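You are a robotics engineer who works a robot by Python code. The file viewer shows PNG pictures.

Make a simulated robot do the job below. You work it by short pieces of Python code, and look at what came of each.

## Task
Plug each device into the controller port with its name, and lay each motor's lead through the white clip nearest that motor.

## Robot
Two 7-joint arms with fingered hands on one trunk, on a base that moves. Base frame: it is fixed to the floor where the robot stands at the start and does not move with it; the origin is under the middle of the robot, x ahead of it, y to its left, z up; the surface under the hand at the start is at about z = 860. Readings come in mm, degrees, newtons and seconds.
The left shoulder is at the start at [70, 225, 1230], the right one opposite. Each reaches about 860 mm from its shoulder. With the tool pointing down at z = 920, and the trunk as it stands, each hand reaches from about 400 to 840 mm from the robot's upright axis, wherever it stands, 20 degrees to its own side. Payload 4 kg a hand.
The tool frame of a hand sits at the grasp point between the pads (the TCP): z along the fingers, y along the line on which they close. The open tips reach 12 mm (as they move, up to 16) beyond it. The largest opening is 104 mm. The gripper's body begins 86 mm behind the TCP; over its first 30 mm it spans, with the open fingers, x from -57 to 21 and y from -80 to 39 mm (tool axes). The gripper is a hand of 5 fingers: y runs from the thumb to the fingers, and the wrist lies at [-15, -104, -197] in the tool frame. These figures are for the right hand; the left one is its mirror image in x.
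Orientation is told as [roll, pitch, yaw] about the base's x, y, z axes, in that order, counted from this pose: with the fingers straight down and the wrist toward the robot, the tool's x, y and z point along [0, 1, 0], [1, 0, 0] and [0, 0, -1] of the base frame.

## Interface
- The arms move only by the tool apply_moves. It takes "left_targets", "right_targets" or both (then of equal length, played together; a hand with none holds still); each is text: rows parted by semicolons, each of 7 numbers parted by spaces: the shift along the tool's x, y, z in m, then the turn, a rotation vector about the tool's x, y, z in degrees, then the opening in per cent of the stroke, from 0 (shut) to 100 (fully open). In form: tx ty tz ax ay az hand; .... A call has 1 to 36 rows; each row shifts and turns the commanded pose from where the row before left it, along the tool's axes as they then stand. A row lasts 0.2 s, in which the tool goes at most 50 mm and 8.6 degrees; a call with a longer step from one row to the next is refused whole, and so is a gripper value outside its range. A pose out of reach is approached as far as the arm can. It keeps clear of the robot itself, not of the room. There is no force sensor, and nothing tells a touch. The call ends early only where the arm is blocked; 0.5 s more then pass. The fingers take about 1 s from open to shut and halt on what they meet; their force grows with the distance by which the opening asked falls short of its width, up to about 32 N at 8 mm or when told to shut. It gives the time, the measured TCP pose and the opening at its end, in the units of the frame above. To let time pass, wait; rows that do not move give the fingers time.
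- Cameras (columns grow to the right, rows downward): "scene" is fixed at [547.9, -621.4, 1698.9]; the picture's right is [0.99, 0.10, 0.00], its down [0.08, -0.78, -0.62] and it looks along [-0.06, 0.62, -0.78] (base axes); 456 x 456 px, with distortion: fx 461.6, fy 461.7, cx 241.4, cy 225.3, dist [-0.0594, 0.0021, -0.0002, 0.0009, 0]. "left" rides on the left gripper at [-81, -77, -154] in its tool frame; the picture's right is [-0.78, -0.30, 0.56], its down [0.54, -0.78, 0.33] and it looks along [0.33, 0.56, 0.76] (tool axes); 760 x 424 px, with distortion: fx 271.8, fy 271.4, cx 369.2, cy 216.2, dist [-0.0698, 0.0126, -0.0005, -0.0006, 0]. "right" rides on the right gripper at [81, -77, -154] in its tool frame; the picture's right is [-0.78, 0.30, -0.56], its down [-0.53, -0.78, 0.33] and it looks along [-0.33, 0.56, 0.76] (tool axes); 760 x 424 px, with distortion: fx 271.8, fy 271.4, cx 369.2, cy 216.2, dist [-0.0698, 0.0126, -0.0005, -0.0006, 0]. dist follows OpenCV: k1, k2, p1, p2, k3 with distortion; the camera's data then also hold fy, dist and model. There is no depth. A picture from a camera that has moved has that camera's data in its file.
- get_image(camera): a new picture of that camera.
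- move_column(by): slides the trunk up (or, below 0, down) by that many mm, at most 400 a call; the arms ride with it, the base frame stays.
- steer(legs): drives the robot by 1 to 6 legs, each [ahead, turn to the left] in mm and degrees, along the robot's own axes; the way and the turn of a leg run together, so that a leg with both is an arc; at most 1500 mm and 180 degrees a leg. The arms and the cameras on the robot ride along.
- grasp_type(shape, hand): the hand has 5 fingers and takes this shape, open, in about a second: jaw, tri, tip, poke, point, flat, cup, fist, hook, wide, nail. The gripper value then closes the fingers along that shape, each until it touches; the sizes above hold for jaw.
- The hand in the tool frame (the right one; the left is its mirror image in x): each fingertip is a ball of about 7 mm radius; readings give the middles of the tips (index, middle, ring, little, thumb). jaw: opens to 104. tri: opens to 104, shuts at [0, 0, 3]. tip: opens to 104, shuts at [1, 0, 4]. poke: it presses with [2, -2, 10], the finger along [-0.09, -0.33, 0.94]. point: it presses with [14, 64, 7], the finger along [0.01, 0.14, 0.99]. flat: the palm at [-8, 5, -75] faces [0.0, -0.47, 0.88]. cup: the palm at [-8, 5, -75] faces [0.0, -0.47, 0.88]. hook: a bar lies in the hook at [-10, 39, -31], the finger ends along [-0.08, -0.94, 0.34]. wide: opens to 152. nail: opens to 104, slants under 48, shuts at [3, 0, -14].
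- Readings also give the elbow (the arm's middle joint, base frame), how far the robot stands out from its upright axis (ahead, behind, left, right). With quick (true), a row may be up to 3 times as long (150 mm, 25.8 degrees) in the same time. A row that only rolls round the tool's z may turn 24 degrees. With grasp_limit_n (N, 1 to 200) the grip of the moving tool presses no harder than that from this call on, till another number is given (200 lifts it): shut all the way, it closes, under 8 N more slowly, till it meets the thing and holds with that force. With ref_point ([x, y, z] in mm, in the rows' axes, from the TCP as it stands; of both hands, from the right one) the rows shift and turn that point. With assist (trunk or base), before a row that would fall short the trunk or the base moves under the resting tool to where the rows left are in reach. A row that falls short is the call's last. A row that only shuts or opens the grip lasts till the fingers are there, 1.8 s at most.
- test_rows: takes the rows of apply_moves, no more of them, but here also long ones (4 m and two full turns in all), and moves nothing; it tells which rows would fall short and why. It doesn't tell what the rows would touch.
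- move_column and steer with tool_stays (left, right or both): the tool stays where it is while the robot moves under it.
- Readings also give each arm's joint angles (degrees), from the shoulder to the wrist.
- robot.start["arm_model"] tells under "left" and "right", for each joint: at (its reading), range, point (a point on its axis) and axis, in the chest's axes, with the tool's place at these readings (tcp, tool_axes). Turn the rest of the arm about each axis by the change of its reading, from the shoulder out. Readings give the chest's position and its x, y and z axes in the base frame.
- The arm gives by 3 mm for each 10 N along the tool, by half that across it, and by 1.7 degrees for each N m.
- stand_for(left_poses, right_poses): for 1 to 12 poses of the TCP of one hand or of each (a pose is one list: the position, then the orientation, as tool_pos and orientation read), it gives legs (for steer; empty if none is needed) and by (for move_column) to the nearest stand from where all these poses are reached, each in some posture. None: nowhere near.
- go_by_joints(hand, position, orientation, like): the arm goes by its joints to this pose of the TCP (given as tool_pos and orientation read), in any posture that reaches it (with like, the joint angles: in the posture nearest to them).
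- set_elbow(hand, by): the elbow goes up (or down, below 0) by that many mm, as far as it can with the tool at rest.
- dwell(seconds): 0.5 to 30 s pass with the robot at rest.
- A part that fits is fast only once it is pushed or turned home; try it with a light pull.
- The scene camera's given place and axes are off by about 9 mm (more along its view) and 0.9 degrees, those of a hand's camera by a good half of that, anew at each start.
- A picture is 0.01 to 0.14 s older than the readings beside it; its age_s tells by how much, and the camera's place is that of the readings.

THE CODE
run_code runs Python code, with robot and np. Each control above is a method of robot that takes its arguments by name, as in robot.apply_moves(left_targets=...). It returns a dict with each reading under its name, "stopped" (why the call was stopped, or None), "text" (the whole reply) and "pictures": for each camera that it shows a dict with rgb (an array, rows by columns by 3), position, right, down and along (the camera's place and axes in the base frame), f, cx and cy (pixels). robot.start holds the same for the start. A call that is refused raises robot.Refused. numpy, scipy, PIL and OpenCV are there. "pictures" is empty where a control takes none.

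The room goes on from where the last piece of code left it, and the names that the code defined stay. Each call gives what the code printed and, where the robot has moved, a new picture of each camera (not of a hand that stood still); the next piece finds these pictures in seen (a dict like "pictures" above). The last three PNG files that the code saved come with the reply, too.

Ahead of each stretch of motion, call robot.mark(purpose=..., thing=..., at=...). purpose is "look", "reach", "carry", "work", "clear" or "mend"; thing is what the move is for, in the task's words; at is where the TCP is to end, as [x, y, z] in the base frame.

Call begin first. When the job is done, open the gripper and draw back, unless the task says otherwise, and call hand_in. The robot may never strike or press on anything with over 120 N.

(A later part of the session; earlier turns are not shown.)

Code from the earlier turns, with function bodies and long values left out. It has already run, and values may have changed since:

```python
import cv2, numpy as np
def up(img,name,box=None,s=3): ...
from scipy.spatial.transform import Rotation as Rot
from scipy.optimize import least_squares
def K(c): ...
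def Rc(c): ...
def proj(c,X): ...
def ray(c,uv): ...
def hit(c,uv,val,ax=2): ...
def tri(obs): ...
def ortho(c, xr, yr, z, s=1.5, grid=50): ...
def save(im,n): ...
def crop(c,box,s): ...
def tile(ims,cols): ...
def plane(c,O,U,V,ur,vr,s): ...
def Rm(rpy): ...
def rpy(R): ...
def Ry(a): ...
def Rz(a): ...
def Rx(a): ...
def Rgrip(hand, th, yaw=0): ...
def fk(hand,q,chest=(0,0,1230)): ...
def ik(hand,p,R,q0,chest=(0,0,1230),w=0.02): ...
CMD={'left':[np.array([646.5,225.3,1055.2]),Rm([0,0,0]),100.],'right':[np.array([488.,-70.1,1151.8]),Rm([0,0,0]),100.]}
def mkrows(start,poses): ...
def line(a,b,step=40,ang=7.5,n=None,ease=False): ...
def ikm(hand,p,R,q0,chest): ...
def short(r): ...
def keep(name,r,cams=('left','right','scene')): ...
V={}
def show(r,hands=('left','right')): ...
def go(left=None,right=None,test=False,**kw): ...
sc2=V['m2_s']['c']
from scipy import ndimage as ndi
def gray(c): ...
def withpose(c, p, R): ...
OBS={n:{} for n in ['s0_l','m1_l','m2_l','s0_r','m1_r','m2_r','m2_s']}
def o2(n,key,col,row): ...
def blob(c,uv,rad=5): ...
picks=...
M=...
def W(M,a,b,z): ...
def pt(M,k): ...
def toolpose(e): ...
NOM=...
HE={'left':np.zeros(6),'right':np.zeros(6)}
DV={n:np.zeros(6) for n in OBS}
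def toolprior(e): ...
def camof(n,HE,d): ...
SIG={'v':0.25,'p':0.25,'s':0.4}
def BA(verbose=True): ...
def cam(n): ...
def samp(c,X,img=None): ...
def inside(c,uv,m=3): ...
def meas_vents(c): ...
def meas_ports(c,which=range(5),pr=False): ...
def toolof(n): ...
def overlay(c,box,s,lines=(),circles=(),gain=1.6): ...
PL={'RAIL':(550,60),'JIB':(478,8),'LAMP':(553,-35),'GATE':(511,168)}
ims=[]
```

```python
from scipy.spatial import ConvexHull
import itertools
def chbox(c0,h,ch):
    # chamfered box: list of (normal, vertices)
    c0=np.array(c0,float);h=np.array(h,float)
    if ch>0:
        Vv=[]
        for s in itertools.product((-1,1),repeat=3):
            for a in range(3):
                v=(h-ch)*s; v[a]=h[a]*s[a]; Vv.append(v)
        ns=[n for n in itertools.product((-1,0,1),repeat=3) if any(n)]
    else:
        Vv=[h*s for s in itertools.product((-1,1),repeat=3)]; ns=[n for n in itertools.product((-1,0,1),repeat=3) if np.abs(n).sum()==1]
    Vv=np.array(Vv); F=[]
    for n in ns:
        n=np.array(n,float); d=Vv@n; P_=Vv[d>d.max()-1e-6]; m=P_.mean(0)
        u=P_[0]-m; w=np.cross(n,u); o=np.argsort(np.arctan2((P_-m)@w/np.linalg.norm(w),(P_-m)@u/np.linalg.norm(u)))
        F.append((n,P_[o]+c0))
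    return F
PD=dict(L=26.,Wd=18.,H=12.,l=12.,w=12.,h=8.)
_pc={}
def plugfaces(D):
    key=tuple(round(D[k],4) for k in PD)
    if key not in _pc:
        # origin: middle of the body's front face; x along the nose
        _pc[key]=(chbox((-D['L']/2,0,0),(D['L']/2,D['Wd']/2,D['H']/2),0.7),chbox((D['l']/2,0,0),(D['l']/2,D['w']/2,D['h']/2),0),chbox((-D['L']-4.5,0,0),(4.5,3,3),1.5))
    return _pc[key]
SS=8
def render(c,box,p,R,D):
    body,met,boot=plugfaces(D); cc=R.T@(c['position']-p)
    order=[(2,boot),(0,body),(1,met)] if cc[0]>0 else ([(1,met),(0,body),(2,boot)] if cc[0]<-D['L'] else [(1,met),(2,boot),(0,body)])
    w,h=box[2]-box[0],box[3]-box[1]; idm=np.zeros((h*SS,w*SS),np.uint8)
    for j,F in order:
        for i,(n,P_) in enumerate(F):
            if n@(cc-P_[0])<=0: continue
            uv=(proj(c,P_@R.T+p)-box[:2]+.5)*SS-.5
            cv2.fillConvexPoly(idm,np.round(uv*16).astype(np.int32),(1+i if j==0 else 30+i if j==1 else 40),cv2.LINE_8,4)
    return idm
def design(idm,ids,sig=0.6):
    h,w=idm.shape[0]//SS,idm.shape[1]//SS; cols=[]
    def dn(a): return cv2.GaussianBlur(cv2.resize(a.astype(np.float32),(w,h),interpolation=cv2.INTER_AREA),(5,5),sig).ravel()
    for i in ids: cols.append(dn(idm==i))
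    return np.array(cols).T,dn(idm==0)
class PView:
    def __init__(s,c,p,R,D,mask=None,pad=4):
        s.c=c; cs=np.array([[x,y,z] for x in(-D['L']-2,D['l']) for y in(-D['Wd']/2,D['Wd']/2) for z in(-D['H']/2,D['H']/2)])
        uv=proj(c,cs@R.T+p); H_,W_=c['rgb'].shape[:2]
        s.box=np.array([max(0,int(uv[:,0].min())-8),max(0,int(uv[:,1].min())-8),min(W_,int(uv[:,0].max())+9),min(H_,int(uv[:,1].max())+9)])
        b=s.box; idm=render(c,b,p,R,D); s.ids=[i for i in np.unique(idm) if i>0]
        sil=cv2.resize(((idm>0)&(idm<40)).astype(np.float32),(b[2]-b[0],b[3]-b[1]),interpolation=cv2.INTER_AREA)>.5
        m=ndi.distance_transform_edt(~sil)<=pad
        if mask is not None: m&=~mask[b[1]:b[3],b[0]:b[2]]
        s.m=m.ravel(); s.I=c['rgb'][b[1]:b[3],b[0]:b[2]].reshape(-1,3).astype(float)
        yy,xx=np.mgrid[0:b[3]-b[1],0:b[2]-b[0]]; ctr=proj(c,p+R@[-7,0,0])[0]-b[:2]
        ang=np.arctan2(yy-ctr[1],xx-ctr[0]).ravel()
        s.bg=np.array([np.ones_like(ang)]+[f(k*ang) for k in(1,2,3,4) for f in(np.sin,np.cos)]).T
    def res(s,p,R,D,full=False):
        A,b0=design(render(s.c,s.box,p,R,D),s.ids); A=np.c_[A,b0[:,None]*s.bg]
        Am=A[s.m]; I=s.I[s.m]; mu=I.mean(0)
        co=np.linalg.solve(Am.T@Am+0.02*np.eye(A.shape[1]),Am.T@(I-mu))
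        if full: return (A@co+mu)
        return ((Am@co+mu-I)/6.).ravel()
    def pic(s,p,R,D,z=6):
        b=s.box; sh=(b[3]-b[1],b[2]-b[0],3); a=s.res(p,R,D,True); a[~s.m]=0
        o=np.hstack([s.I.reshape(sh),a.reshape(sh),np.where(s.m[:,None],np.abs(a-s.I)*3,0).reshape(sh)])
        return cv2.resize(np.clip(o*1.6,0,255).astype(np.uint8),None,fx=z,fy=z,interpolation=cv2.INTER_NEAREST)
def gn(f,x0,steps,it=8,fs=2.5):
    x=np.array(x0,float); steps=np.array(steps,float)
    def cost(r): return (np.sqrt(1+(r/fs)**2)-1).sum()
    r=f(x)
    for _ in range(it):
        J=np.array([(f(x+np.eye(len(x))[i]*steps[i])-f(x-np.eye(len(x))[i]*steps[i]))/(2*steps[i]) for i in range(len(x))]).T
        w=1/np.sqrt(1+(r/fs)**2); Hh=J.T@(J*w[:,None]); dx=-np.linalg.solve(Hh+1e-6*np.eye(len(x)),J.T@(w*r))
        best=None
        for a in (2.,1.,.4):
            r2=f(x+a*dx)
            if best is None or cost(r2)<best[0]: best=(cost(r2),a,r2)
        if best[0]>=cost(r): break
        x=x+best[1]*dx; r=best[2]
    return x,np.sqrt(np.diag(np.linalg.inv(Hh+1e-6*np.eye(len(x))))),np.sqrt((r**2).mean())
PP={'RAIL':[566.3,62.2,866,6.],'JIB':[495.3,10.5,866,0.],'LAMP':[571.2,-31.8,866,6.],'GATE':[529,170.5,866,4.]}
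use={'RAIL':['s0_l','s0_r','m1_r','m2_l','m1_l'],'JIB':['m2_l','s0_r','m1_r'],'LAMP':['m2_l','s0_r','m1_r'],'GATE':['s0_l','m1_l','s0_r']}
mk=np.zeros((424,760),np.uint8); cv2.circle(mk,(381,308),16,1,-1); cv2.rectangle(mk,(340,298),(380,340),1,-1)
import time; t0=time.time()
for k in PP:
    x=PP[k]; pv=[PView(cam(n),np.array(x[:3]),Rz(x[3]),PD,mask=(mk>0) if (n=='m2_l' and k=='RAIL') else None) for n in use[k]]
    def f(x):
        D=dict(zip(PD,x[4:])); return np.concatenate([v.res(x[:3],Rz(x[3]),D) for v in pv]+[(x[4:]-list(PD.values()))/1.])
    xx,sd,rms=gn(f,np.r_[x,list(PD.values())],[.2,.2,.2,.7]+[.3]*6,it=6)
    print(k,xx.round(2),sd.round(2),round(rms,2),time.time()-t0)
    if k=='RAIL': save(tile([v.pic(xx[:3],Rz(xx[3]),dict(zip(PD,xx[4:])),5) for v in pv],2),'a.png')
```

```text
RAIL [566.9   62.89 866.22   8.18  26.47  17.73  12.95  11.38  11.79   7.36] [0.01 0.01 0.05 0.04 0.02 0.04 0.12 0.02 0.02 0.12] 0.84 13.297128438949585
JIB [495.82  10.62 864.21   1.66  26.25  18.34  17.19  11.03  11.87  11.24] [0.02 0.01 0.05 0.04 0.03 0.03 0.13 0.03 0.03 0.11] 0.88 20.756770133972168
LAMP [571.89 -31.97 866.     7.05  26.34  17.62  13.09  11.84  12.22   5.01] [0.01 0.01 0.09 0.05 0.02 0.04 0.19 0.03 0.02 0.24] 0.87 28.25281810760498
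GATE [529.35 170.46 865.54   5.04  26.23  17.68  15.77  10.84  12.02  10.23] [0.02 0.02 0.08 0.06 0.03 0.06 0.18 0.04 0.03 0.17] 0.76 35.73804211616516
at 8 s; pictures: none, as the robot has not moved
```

View /workdir/runs/start0/a.png

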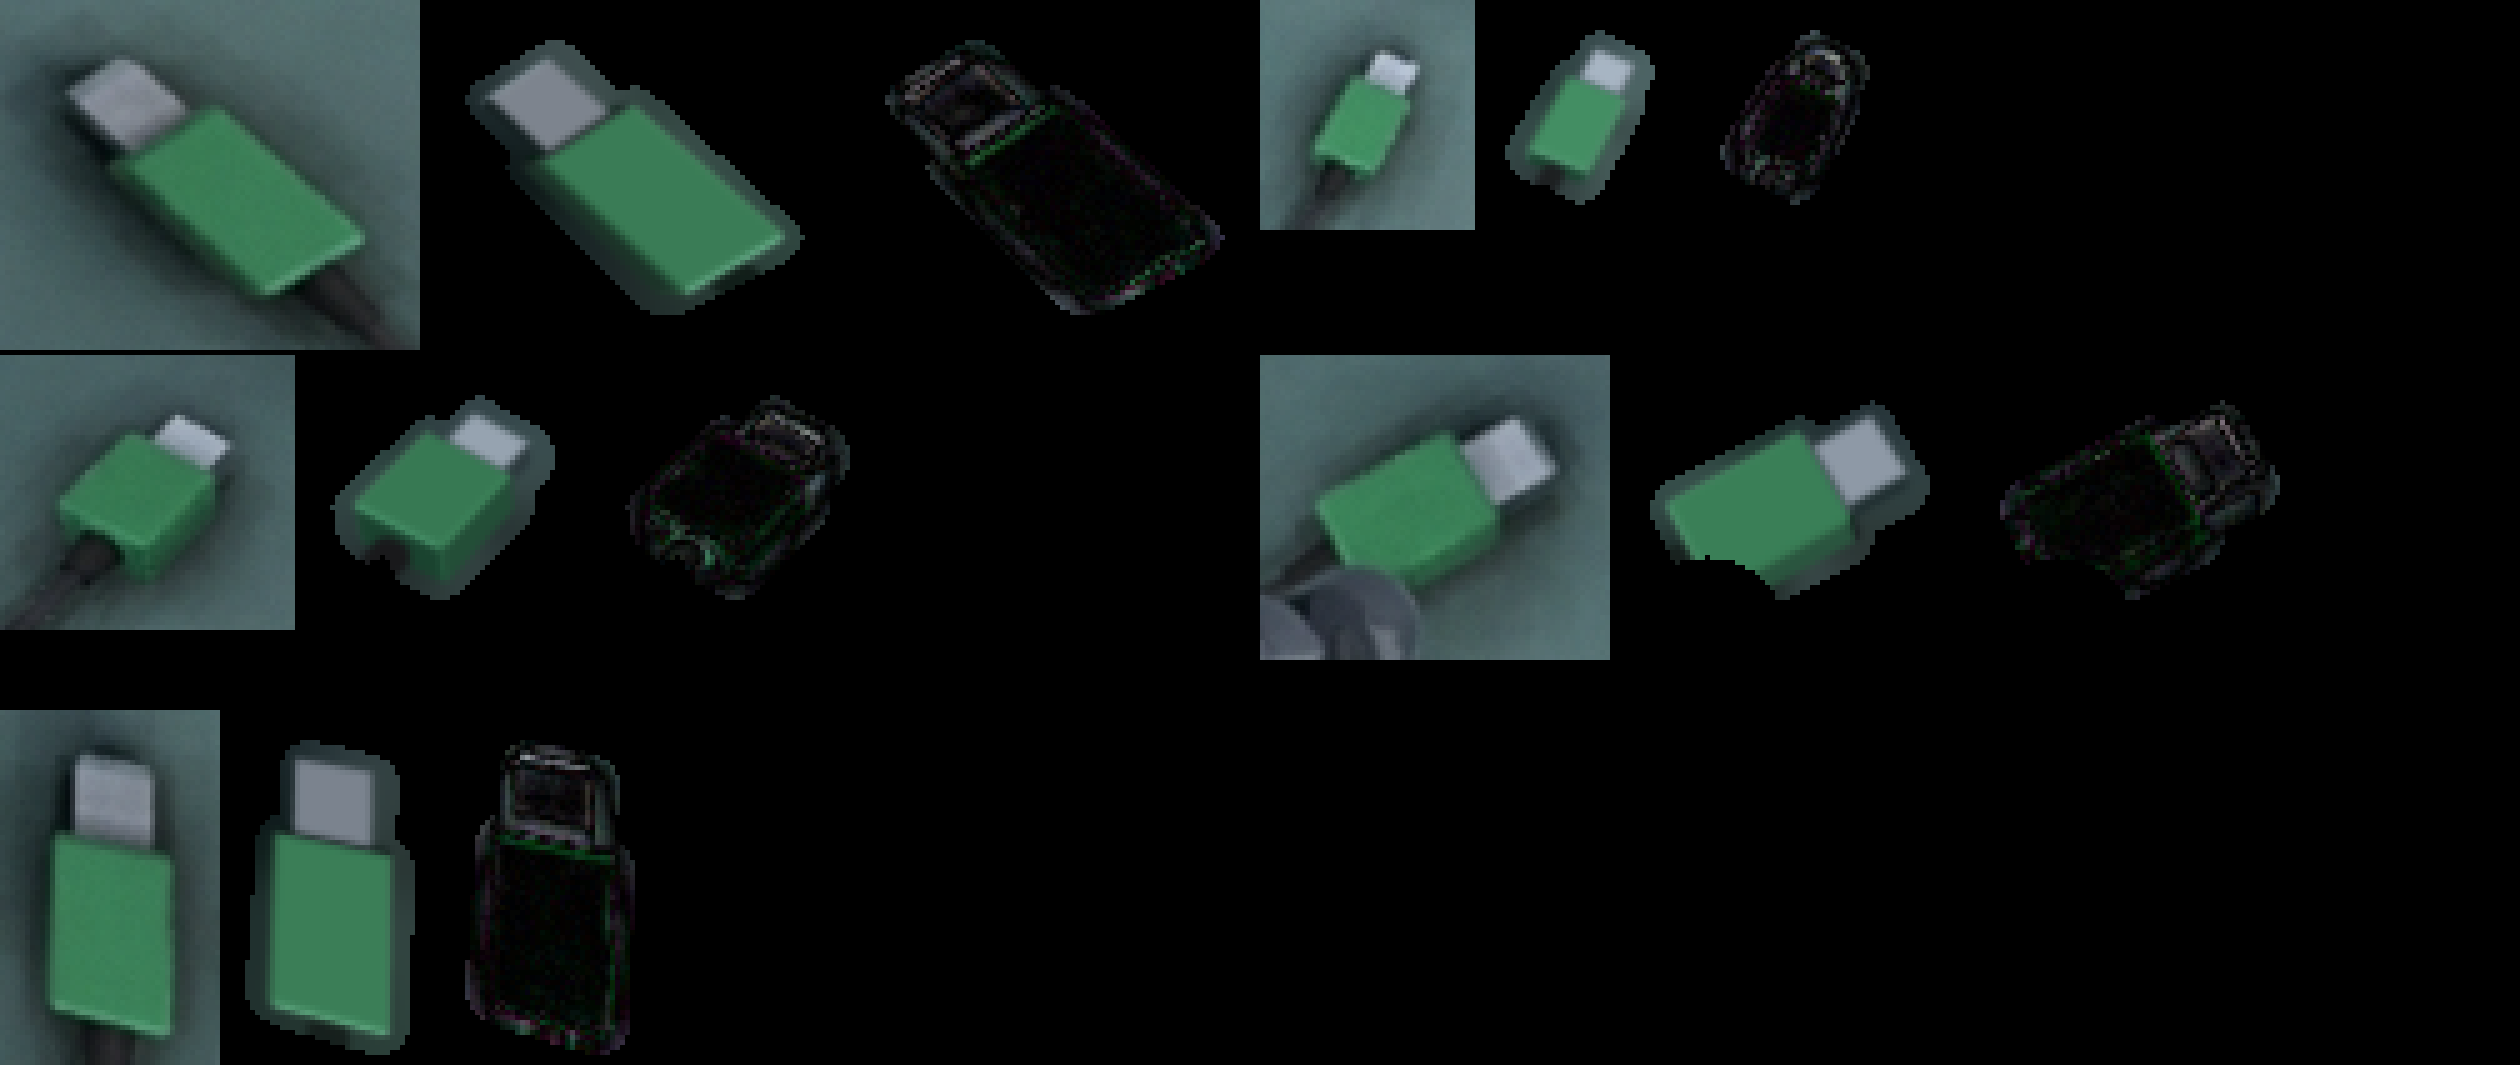

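```python
def border(n,ax,val,rng,sgn,z=860):
    c=cam(n); img=c['rgb'].astype(np.float32); ch=img[...,0]-img[...,1]*0.8; out=[]
    for t in np.arange(*rng,10.):
        ds=np.arange(-12,10,.25); X=np.zeros((len(ds),3)); X[:,ax]=val+sgn*ds; X[:,1-ax]=t; X[:,2]=z
        g,uv=samp(c,X,ch)
        if not inside(c,uv): continue
        gr,_=samp(c,X,img[...,0]); gb,_=samp(c,X,img[...,2])
        lo=g[:12].mean(); j1=np.argmax(g); hi=g[j1]
        if hi-lo<22 or lo>5 or (gr-gb)[j1]<20: continue
        lo=gr[:12].mean(); hi=gr[j1]; j=np.argmax(gr>(lo+hi)/2)
        if j>0: out.append(uv[j])
    return np.array(out)
for ax,val,rng,sgn in ((0,866,(-380,470),1),(1,490,(300,850),1),(1,-408,(300,850),-1),(0,288,(-380,470),-1)):
    print('border',ax,val)
    for n in OBS:
        uv=border(n,ax,val,rng,sgn)
        if len(uv)<4: continue
        a=hit(cam(n),uv,860); b=hit(cam(n),uv,861)
        print('  ',n,len(uv),'pos@860',np.median(a[:,ax]).round(2),'sd',a[:,ax].std().round(2),'slope',np.median((b-a)[:,ax]).round(2),'at',np.median(a[:,1-ax]).round())
ims=[]
for n,k in (('m1_r','RAIL'),('m1_r','JIB'),('m2_l','RAIL'),('m2_l','JIB'),('m2_r','LAMP'),('m2_r','JIB')):
    x={'RAIL':[566.9,62.9,8.2],'JIB':[495.8,10.6,1.7],'LAMP':[571.9,-32,7.]}[k]; R=Rz(x[2]); O=np.array([x[0],x[1],0])+R@[0,-9,0]
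    im=plane(cam(n),O,R@[1,0,0],(0,0,-1),(-35,18),(-880,-852),12); im=np.clip(im*2.2,0,255).astype(np.uint8)
    for z in (872.7,860): cv2.line(im,(0,int((880-z)*12)),(640,int((880-z)*12)),(255,255,0),1)
    ims.append(im)
save(tile(ims,2),'d.png')
```

```text
border 0 866
   s0_l 49 pos@860 872.0 sd 0.4 slope -0.88 at 90.0
   m1_l 57 pos@860 871.25 sd 0.41 slope -1.03 at 180.0
   m2_l 23 pos@860 871.25 sd 0.17 slope -1.39 at 350.0
   s0_r 59 pos@860 871.5 sd 0.33 slope -1.02 at 90.0
   m1_r 26 pos@860 872.0 sd 0.33 slope -1.56 at -255.0
   m2_r 17 pos@860 872.0 sd 0.21 slope -1.68 at -220.0
   m2_s 85 pos@860 872.5 sd 0.7 slope -0.38 at 40.0
border 1 490
   s0_l 10 pos@860 488.5 sd 0.16 slope -1.01 at 625.0
   m1_l 5 pos@860 489.5 sd 0.25 slope -1.48 at 820.0
   m2_l 46 pos@860 488.75 sd 0.55 slope -2.19 at 525.0
   m2_s 45 pos@860 486.75 sd 0.82 slope -1.31 at 580.0
border 1 -408
   s0_r 15 pos@860 -410.0 sd 0.22 slope 0.93 at 490.0
   m1_r 11 pos@860 -410.25 sd 0.12 slope 0.94 at 430.0
   m2_r 47 pos@860 -409.75 sd 0.16 slope 0.31 at 560.0
   m2_s 55 pos@860 -410.0 sd 0.21 slope -0.25 at 570.0
border 0 288
at 8 s; pictures: d.png
```

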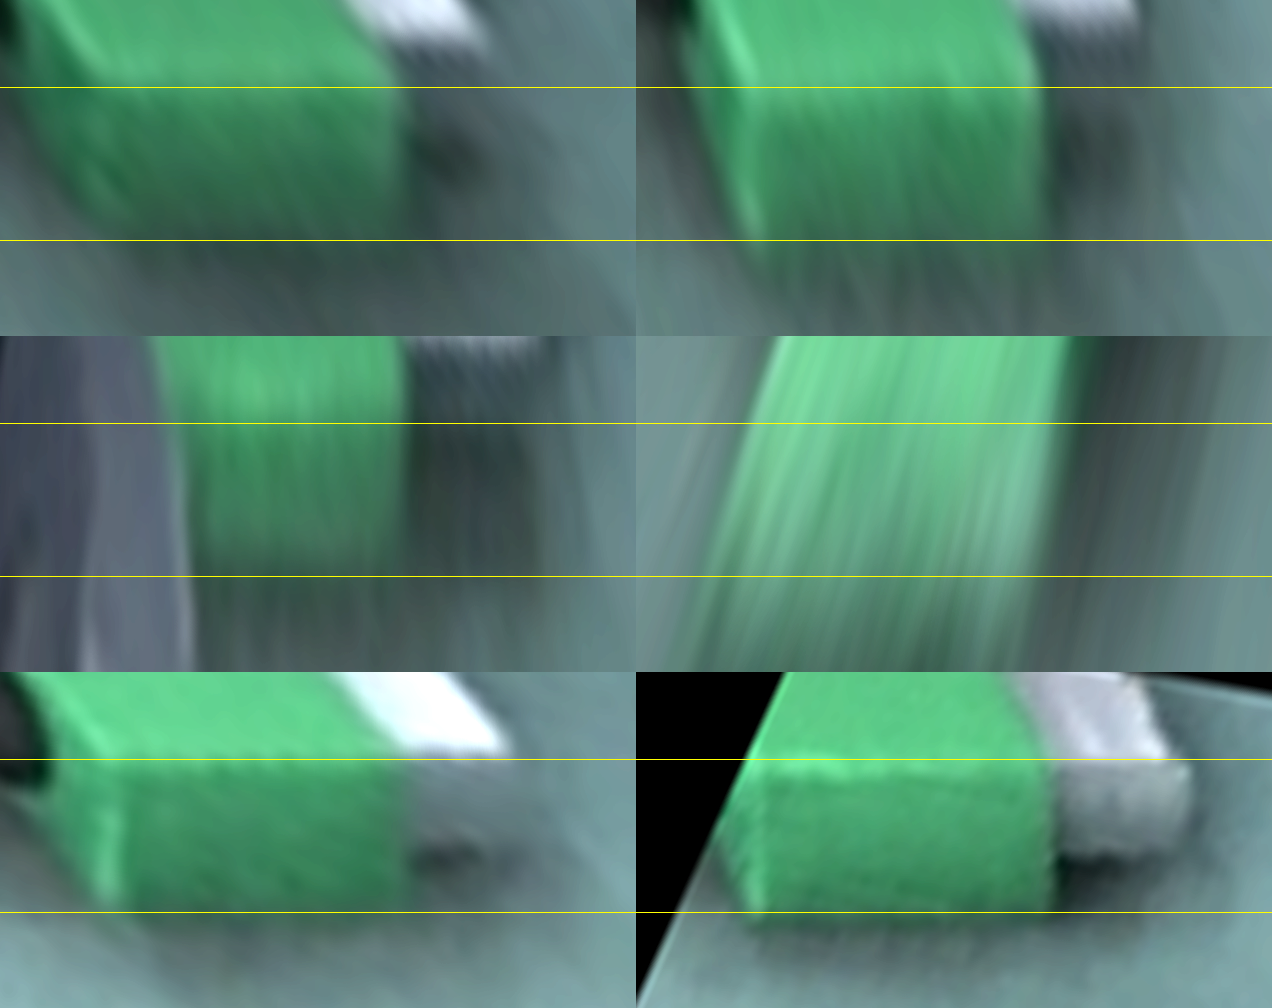

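```python
PD=dict(L=26.3,Wd=17.8,H=13.,l=11.5,w=11.9,h=7.6)
PP={'RAIL':[566.9,62.9,866.3,8.0],'JIB':[495.8,10.6,866.3,1.5],'LAMP':[571.9,-32.0,866.3,7.],'GATE':[529.3,170.5,866.3,5.]}
TH=25
def grasp_pose(k,g=32,back=14,z=868.3,th=None):
    x=PP[k]; R=Rgrip('left',th or TH,x[3]); p=np.array([x[0],x[1],z])+Rz(x[3])@[-back,0,0]
    return [p-R@[0,0,4],R,g]
G=grasp_pose('RAIL'); A=[G[0]+[-2,0,18],G[1],32]
L=line(CMD['left'],A,n=2)+line(A,G,n=2)
print(G[0],short(go(L,test=True)))
r=go(L); show(r,['left']); keep('g1',r,['left'])
def track(n,ports=True,pr=True,screws=True):
    # refine one hand view against the controller model
    OBS.setdefault(n,{}); DV.setdefault(n,np.zeros(6))
    for it in range(3):
        c=cam(n); o=meas_vents(c)
        if ports: o.update(meas_ports(c,which=range(5) if ports is True else ports))
        OBS[n]={**{k:v for k,v in OBS[n].items() if k[0]=='s'},**o}; kk=list(OBS[n]); X=np.array([pt(M,k) for k in kk]); U=np.array([OBS[n][k] for k in kk])
        f=lambda d:np.r_[((proj(camof(n,HE,d),X)-U)/0.15).ravel(),d/[1,1,1,.08,.08,.08]]
        s=least_squares(f,DV[n],loss='soft_l1',f_scale=2.); DV[n]=s.x
    res=proj(cam(n),X)-U; p,R=toolof(n)
    if pr: print(n,len(kk),'rms',np.sqrt((res**2).mean()).round(2),'dv',DV[n].round(2),'tool',p.round(2),'minus cmd',(p-V[n]['cmd'][0]).round(2),Rot.from_matrix(R@V[n]['cmd'][1].T).as_rotvec(degrees=True).round(2))
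track('g1_l')
def pluglines(p,R,col=(255,0,0)):
    D=PD; o=[]
    for c0,h in (((-D['L']/2,0,0),(D['L']/2,D['Wd']/2,D['H']/2)),((D['l']/2,0,0),(D['l']/2,D['w']/2,D['h']/2))):
        q=[p+R@(np.array(c0)+np.array(h)*s) for s in ((-1,-1,1),(1,-1,1),(1,1,1),(-1,1,1))]
        o+=[(q[i],q[(i+1)%4],col) for i in range(4)]
    return o
p,R=toolof('g1_l')
save(overlay(cam('g1_l'),(325,205,445,340),7,lines=pluglines(np.array(PP['RAIL'][:3]),Rz(8)),circles=[(p+R@np.array(r['left_fingertips'][i]),7) for i in(0,4)]),'a.png')
print([(p+R@np.array(r['left_fingertips'][i])).round(1) for i in(0,4)])
```

```text
[551.36222556  60.71630821 871.92523115] every row is in reach
t 8.8 stopped None chest [0.0, 0.3, 1320.7]
left [549.7  60.2 873.1] [-25.1, -0.2, 98.2] err [-1.7 -0.5  1.2] [ 0.21 -0.07  0.2 ] open 30.3 q [35.6, -4.8, -56.0, 65.3, -13.2, -111.1, 150.5] elbow [268.6, 181.5, 1061.3]
   tips [[-0.2, 23.0, 3.8], [8.9, -4.0, -46.6], [25.9, -7.0, -55.7], [37.4, -7.7, -62.0], [-0.1, -22.9, 3.3]]
g1_l 22 rms 0.05 dv [-1.27 -0.07  0.21  0.05  0.15 -0.01] tool [549.06  59.93 873.2 ] minus cmd [-2.3  -0.79  1.28] [0.26 0.08 0.19]
[array([547.6,  83. , 869.9]), array([553.8,  37.5, 870.1])]
at 9 s; pictures: scene, left, a.png
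```

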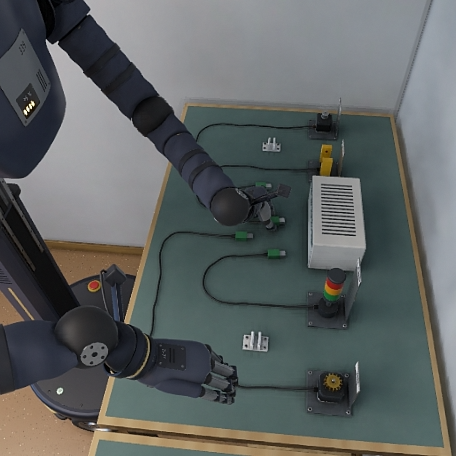

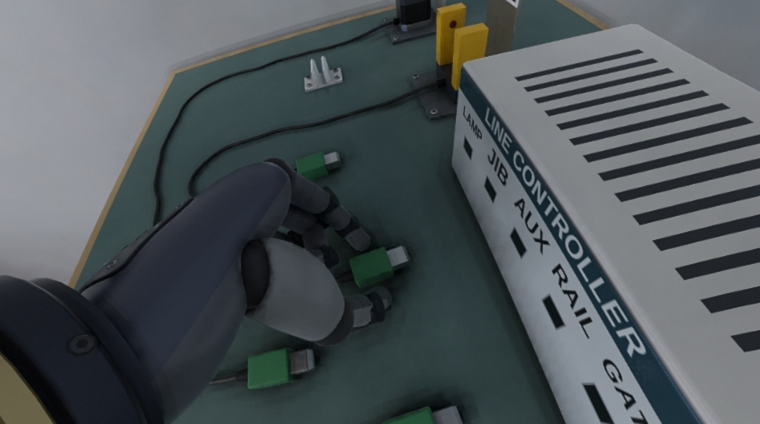

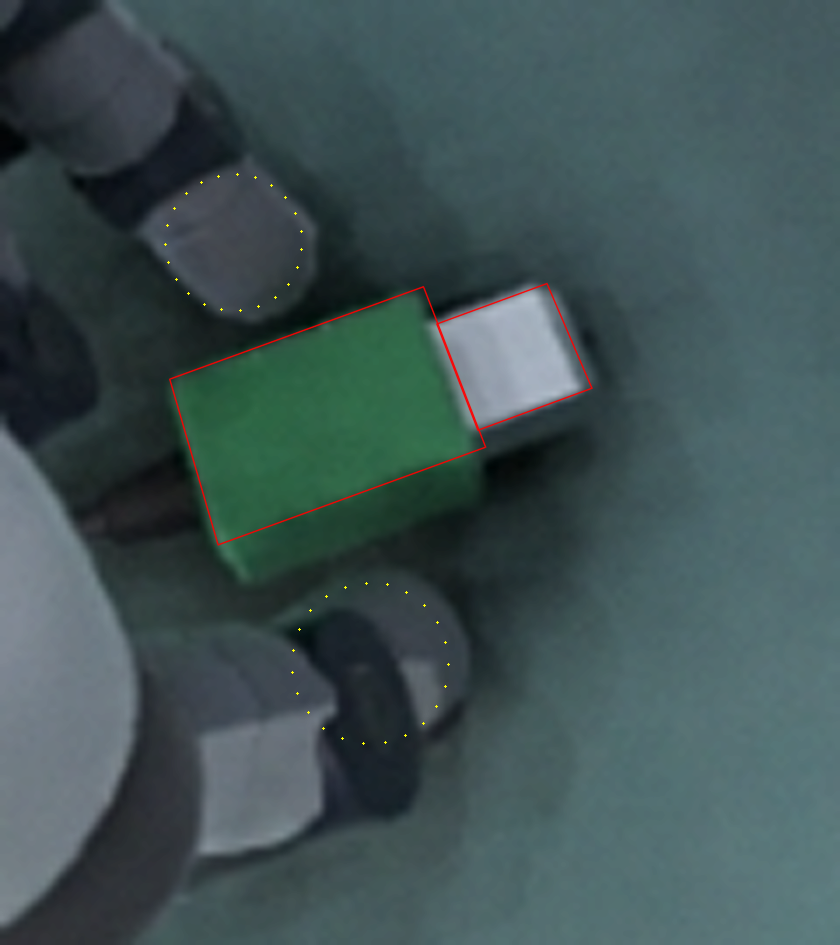

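```python
c0=CMD['left']; p=c0[0]+[1.5,0.5,-1.5]
r=go([[p,c0[1],30],[p,c0[1],0]]); show(r,['left']); keep('g2',r,['left']); track('g2_l')
p,R=toolof('g2_l')
save(overlay(cam('g2_l'),(325,205,445,340),7,lines=pluglines(np.array(PP['RAIL'][:3]),Rz(8)),circles=[(p+R@np.array(r['left_fingertips'][i]),7) for i in(0,4)]),'a.png')
print([(p+R@np.array(r['left_fingertips'][i])).round(1) for i in(0,4)])
```

```text
t 10.7 stopped None chest [-0.2, -0.6, 1318.8]
left [552.5  59.7 871.2] [-25.1, 0.0, 98.0] err [-0.4 -1.5  0.8] [ 0.01 -0.1   0.  ] open 10.0 q [36.6, -4.4, -57.4, 64.8, -11.2, -110.8, 151.6] elbow [276.4, 184.4, 1062.0]
   tips [[-1.3, 11.5, 4.1], [8.7, -2.7, -52.5], [24.8, -6.5, -60.2], [35.8, -8.0, -66.3], [-0.7, -13.1, 3.3]]
g2_l 22 rms 0.06 dv [-0.77 -1.52  1.17  0.    0.09  0.03] tool [551.51  58.53 872.64] minus cmd [-1.35 -2.69  2.22] [ 0.02 -0.01  0.03]
[array([552.8,  70.3, 869.5]), array([555.4,  45.8, 869.9])]
at 11 s; pictures: scene, left, a.png
```

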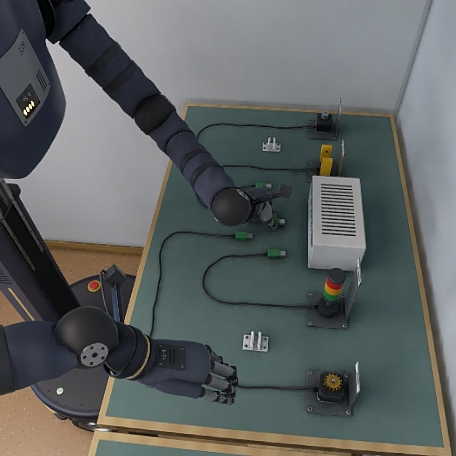

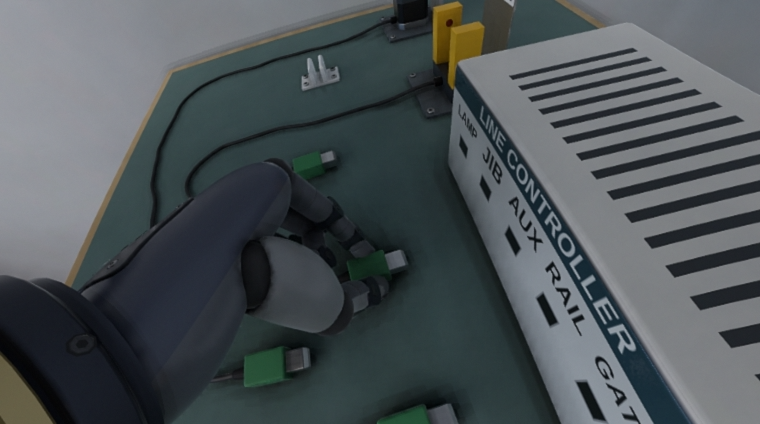

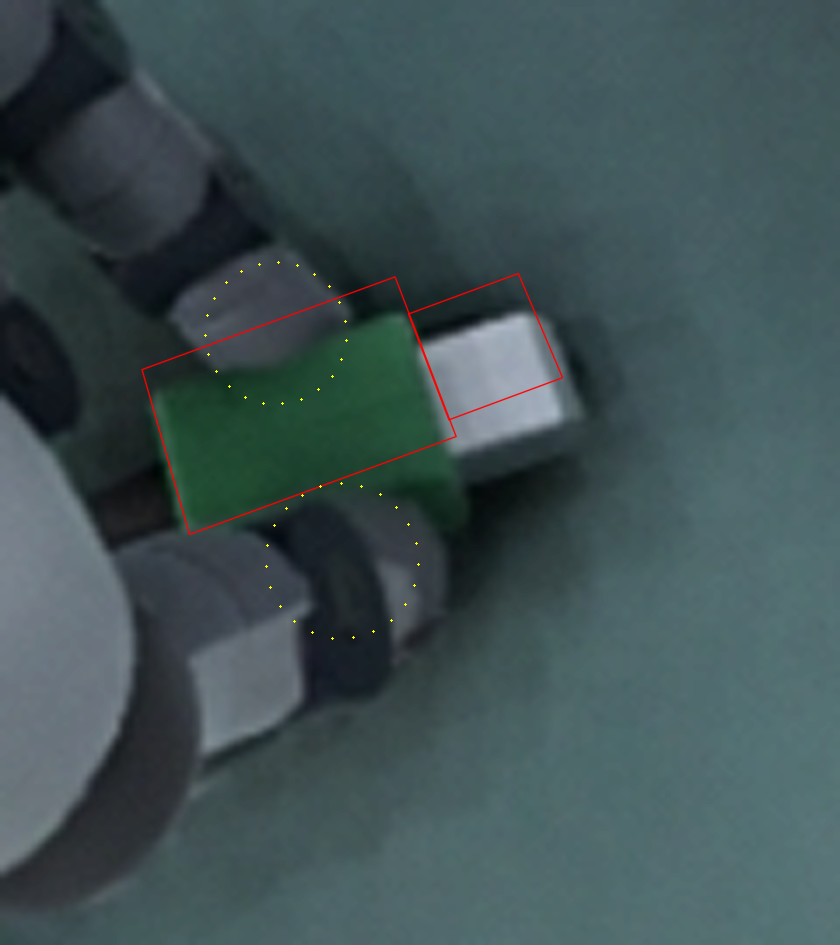

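```python
def polymask(polys,box=(325,205),s=7):
    m=np.zeros((424,760),np.uint8)
    for P_ in polys: cv2.fillPoly(m,[np.round((np.array(P_,float)+.5)/s-.5+box).astype(np.int32)],1)
    return m>0
FM=polymask([[(0,480),(130,480),(135,535),(200,515),(265,515),(300,485),(350,473),(415,485),(450,530),(460,600),(440,700),(0,900)],[(100,280),(165,340),(200,378),(260,384),(325,362),(365,325),(345,275),(280,230),(150,200)]])
def fitplug(n,p0,R0_,sig=(3,3,3,5,5,5),mask=None,it=8,name='a.png',extra=None):
    c=cam(n); mask=FM if mask is None else mask
    x=np.zeros(6)
    pose=lambda x:(p0+x[:3],Rot.from_rotvec(x[3:],degrees=True).as_matrix()@R0_)
    for rep in range(2):
        v=PView(c,*pose(x),PD,mask=mask,pad=5 if rep==0 else 3)
        def f(x):
            p,R=pose(x); o=[v.res(p,R,PD),4*x/np.array(sig)]
            if extra: o.append(4*extra(p,R))
            return np.concatenate(o)
        x,sd,rms=gn(f,x,[.2,.2,.2,.8,.8,.8],it=it)
    p,R=pose(x)
    print(n,'plug front',p.round(2),'rpy',Rot.from_matrix(R).as_euler('xyz',degrees=True).round(1),'nose',(p+R@[PD['l'],0,0]).round(2),'sd*4',(4*sd).round(2),'rms',round(rms,2))
    o=overlay(c,(335,215,445,315),7,lines=pluglines(p,R)); q=v.pic(p,R,PD,5)
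    save(tile([o,q],2),name)
    return p,R
p0=np.array([567.,59.,866.3])
pa,Ra=fitplug('g2_l',p0,Rz(7),sig=(3,3,.2,.5,.5,5))
pb,Rb=fitplug('g2_l',pa,Ra,sig=(3,3,3,8,8,5),name='b.png')
pg,Rg=fitplug('g1_l',np.array(PP['RAIL'][:3]),Rz(8),sig=(3,3,3,8,8,5),name='c.png',mask=polymask([[(0,620),(270,620),(330,575),(400,555),(470,600),(480,700),(0,900)],[(140,240),(230,328),(300,315),(325,240),(250,160)]]))
```

```text
g2_l plug front [566.97  59.37 866.1 ] rpy [-0.2  0.   5.2] nose [578.42  60.42 866.09] sd*4 [0.06 0.12 0.23 0.47 0.44 0.42] rms 0.9
g2_l plug front [566.83  59.75 865.3 ] rpy [-0.2  0.7  5.2] nose [578.28  60.8  865.16] sd*4 [0.09 0.23 0.44 1.   0.88 0.48] rms 0.89
g1_l plug front [566.29  63.96 864.39] rpy [ 1.9 -0.1  7.9] nose [577.68  65.54 864.41] sd*4 [0.09 0.21 0.4  0.89 1.   0.48] rms 0.76
at 11 s; pictures: none, as the robot has not moved
```

View /workdir/runs/start0/a.png

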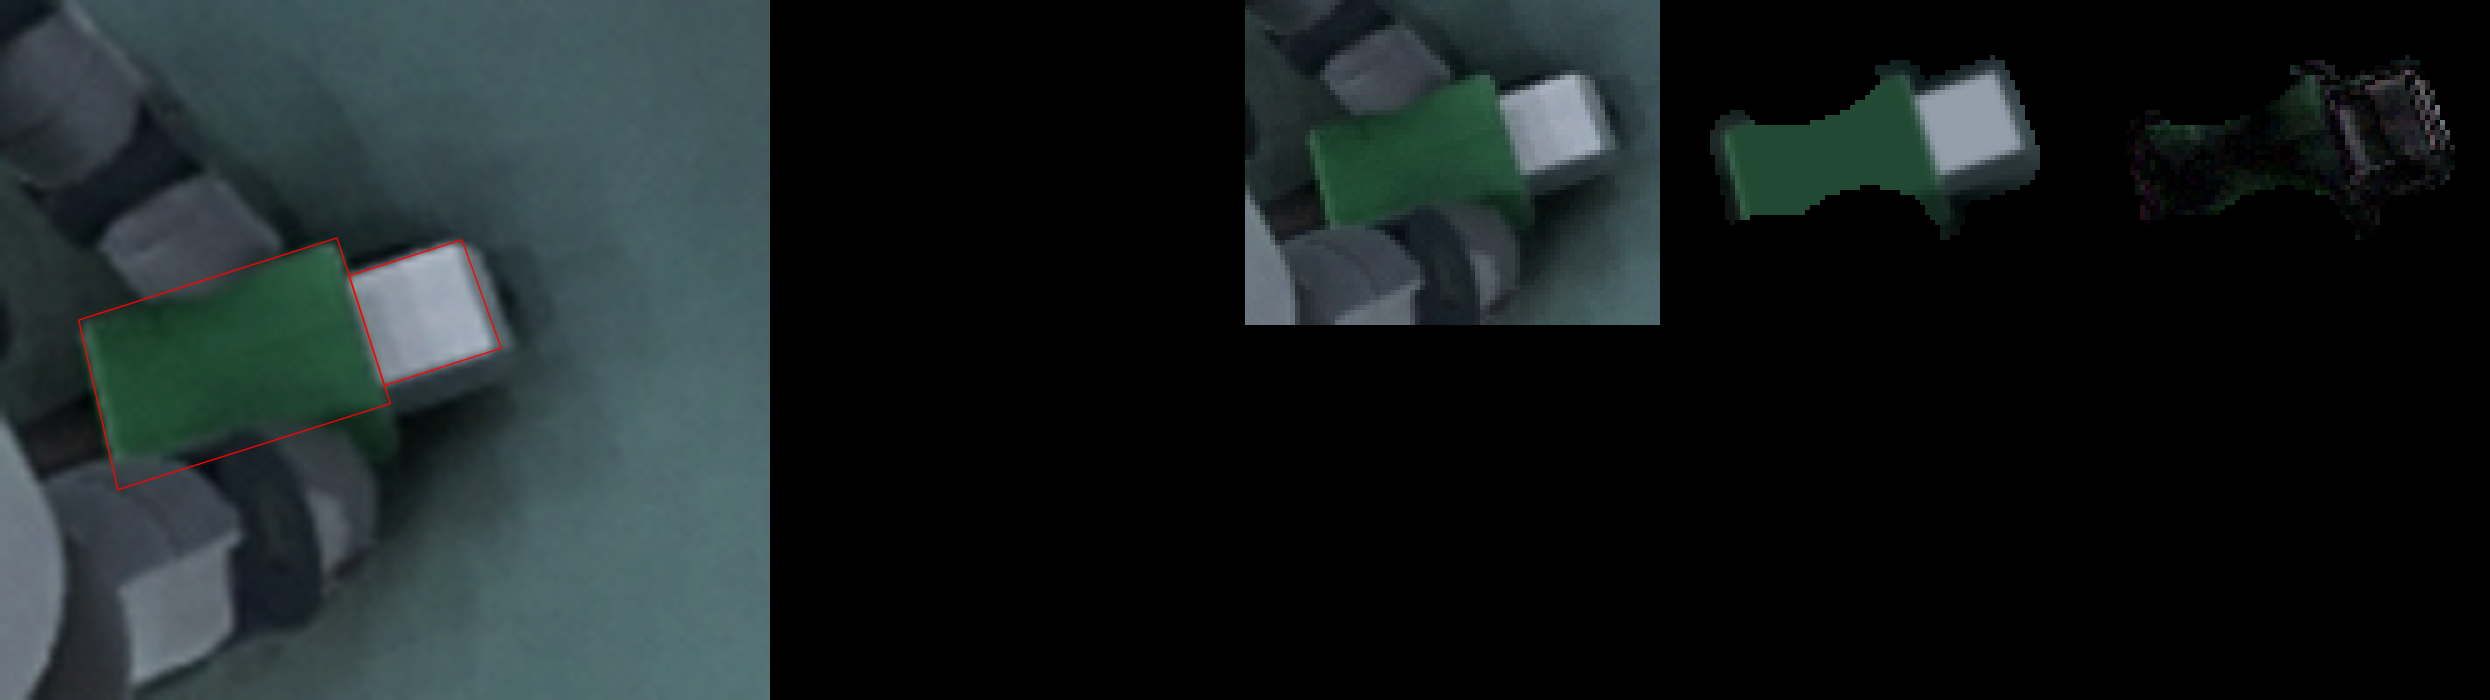

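```python
def inhand(n,p,R):
    tp,tR=toolof(n); return tR.T@(p-tp),tR.T@R
def tool_for(IH,p,R):
    tR=R@IH[1].T; return p-tR@IH[0],tR
PORT=dict(LAMP=0,JIB=1,AUX=2,RAIL=3,GATE=4)
def port(k,a=0): return W(M,a,(2-PORT[k])*M['pp'],M['pz'])
def bez(a,ctrl,b,n):
    rv=Rot.from_matrix(a[1].T@b[1]).as_rotvec(); o=[]; P_=[a[0]]+[np.array(c,float) for c in ctrl]+[b[0]]
    def B(t):
        Q=list(P_)
        while len(Q)>1: Q=[Q[i]*(1-t)+Q[i+1]*t for i in range(len(Q)-1)]
        return Q[0]
    ts=np.linspace(0,1,200); C=np.array([B(t) for t in ts]); s=np.r_[0,np.cumsum(np.linalg.norm(np.diff(C,axis=0),axis=1))]
    for i in range(1,n+1):
        u=i/n; u=0.6*u+0.4*(3*u*u-2*u**3); t=np.interp(u*s[-1],s,ts)
        o.append([B(t),a[1]@Rot.from_rotvec(rv*u).as_matrix(),a[2]+(b[2]-a[2])*u])
    return o
IH=inhand('g2_l',pa,Ra); IH0=IH; print(IH[0].round(2))
tp,tR=tool_for(IH,port('RAIL',-25),Rz(M['yaw']))
T=[tp,tR,0]; a=CMD['left']
L=bez(a,[a[0]+[0,0,40],tp+[-25,0,0]],T,7)
print(tp,short(go(L,test=True)))
robot.mark(purpose='carry',thing="left motor's plug (RAIL)",at=[float(v) for v in tp+[25,0,0]])
r=go(L); show(r,['left']); keep('h1',r,['left']); track('h1_l',ports=False)
tp_,tR_=toolof('h1_l'); pp_,RR_=tp_+tR_@IH[0],tR_@IH[1]
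print('predicted',pp_.round(2),Rot.from_matrix(RR_).as_euler('xyz',degrees=True).round(1),'port',port('RAIL').round(2))
pb,Rb=fitplug('h1_l',pp_,RR_,sig=(2,2,2,8,8,5),name='b.png')
save(overlay(cam('h1_l'),(325,205,475,340),7,lines=pluglines(pp_,RR_)),'a.png')
```

```text
[-11.21  -1.32  12.45]
[593.39756977   4.34777584 911.13964629] every row is in reach
t 13.2 stopped None chest [-0.3, -0.3, 1320.7]
left [594.6   5.  910. ] [-24.8, -0.2, 92.7] err [ 1.2  0.7 -1.1] [-0.    0.26 -0.19] open 11.3 q [54.1, -9.9, -75.9, 51.0, 12.9, -106.0, 157.4] elbow [331.1, 146.1, 1134.9]
   tips [[-4.7, 11.6, 3.5], [8.2, -2.1, -59.5], [25.2, -3.8, -66.6], [37.5, -6.0, -71.6], [-2.0, -16.4, 3.0]]
h1_l 30 rms 0.04 dv [ 0.39 -0.34 -0.87  0.08 -0.03 -0.01] tool [594.52   3.88 910.04] minus cmd [ 1.12 -0.47 -1.1 ] [ 0.08  0.23 -0.2 ]
predicted [609.97   3.31 903.44] [ 0.1  0.2 -0.1] port [633.87   3.87 904.61]
h1_l plug front [612.38   2.51 902.2 ] rpy [ 3.  -1.8 -6.4] nose [623.8    1.23 902.56] sd*4 [0.13 0.36 0.78 1.3  1.32 0.57] rms 0.78
at 13 s; pictures: scene, left, a.png
```

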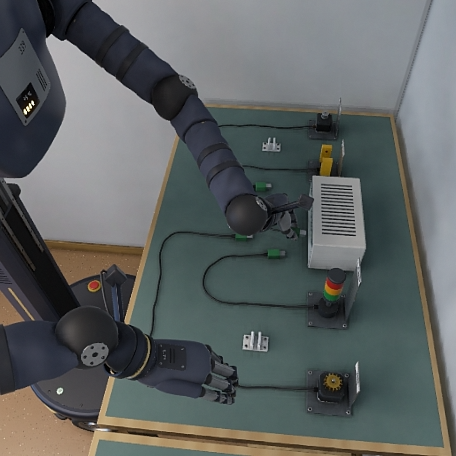

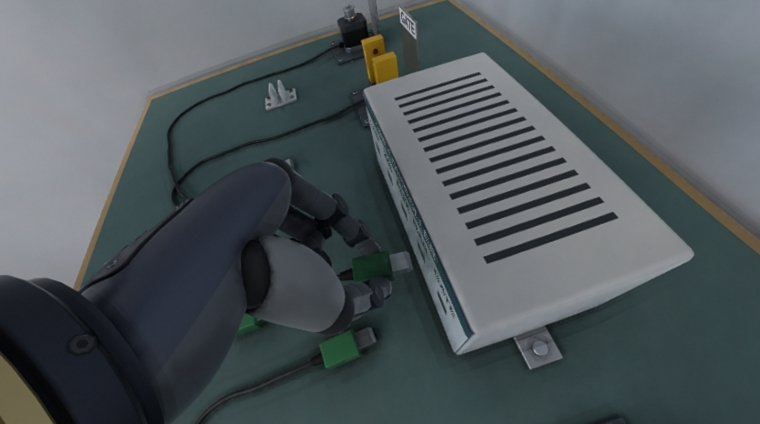

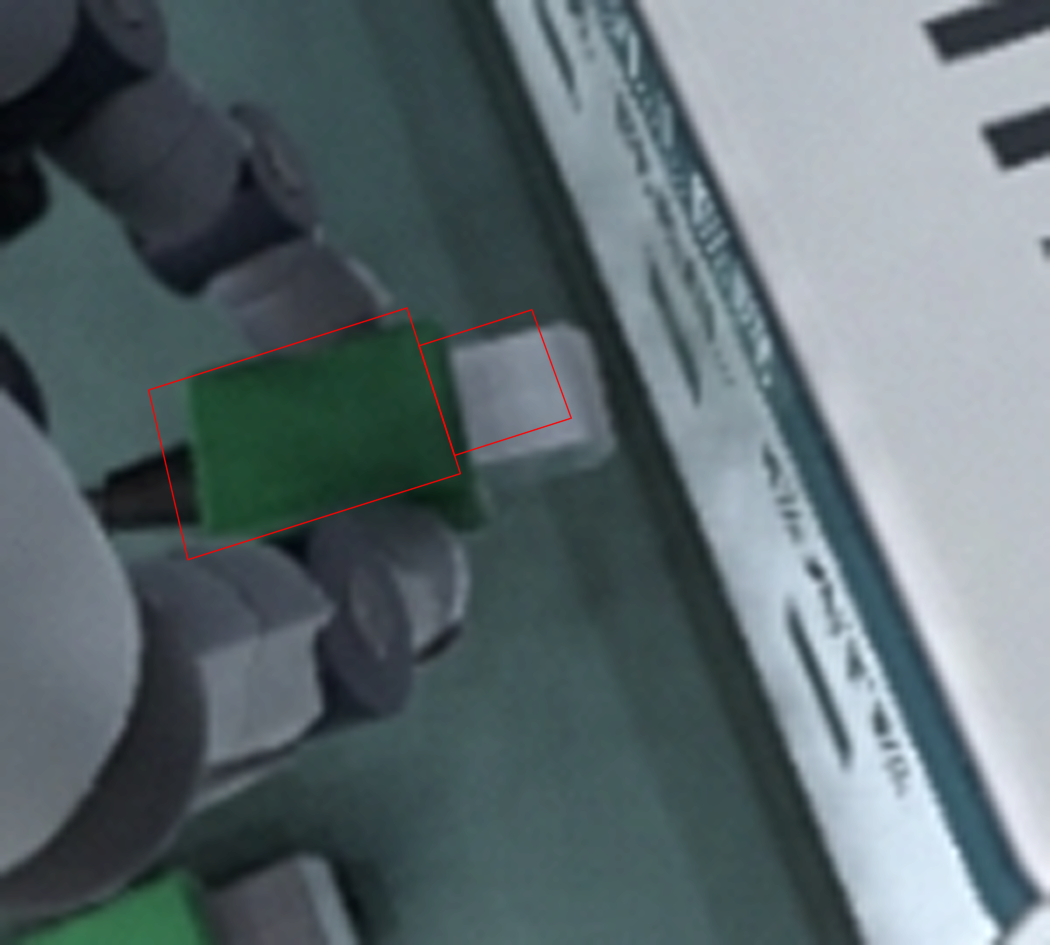

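```python
r2=robot.get_image(camera='left'); c2=r2['pictures']['left']
print(r2['time'],r2.get('left_fingertips'),r2.get('left_opening'))
g=lambda c,b,s:np.clip(crop(c,b,s)*1.9,0,255).astype(np.uint8)
save(tile([g(V['h1_l']['c'],(340,232,420,302),9),g(c2,(340,232,420,302),9),g(V['g2_l']['c'],(340,232,420,302),9),g(V['g1_l']['c'],(240,335,320,405),9),g(V['h1_l']['c'],(305,315,385,385),9),g(V['m2_r']['c'],(0,0,60,40),12)],3),'a.png')
```

```text
Traceback (most recent call last):
  File "code20", line 3, in <module>
    print(r2['time'],r2.get('left_fingertips'),r2.get('left_opening'))
          ~~^^^^^^^^
KeyError: 'time'
at 13 s; pictures: none, as the robot has not moved
```

```python
print(r2.keys(),r2['text'])
g=lambda c,b,s:np.clip(crop(c,b,s)*1.9,0,255).astype(np.uint8)
save(tile([g(V['h1_l']['c'],(340,232,420,302),8),g(c2,(340,232,420,302),8),g(V['g2_l']['c'],(340,232,420,302),8),g(V['g1_l']['c'],(240,335,320,405),8),g(V['h1_l']['c'],(305,315,385,385),8),g(V['m2_r']['c'],(0,0,60,40),10)],3),'a.png')
```

```text
dict_keys(['stopped', 'text', 'taken', 'pictures']) taken
at 13 s; pictures: a.png
```

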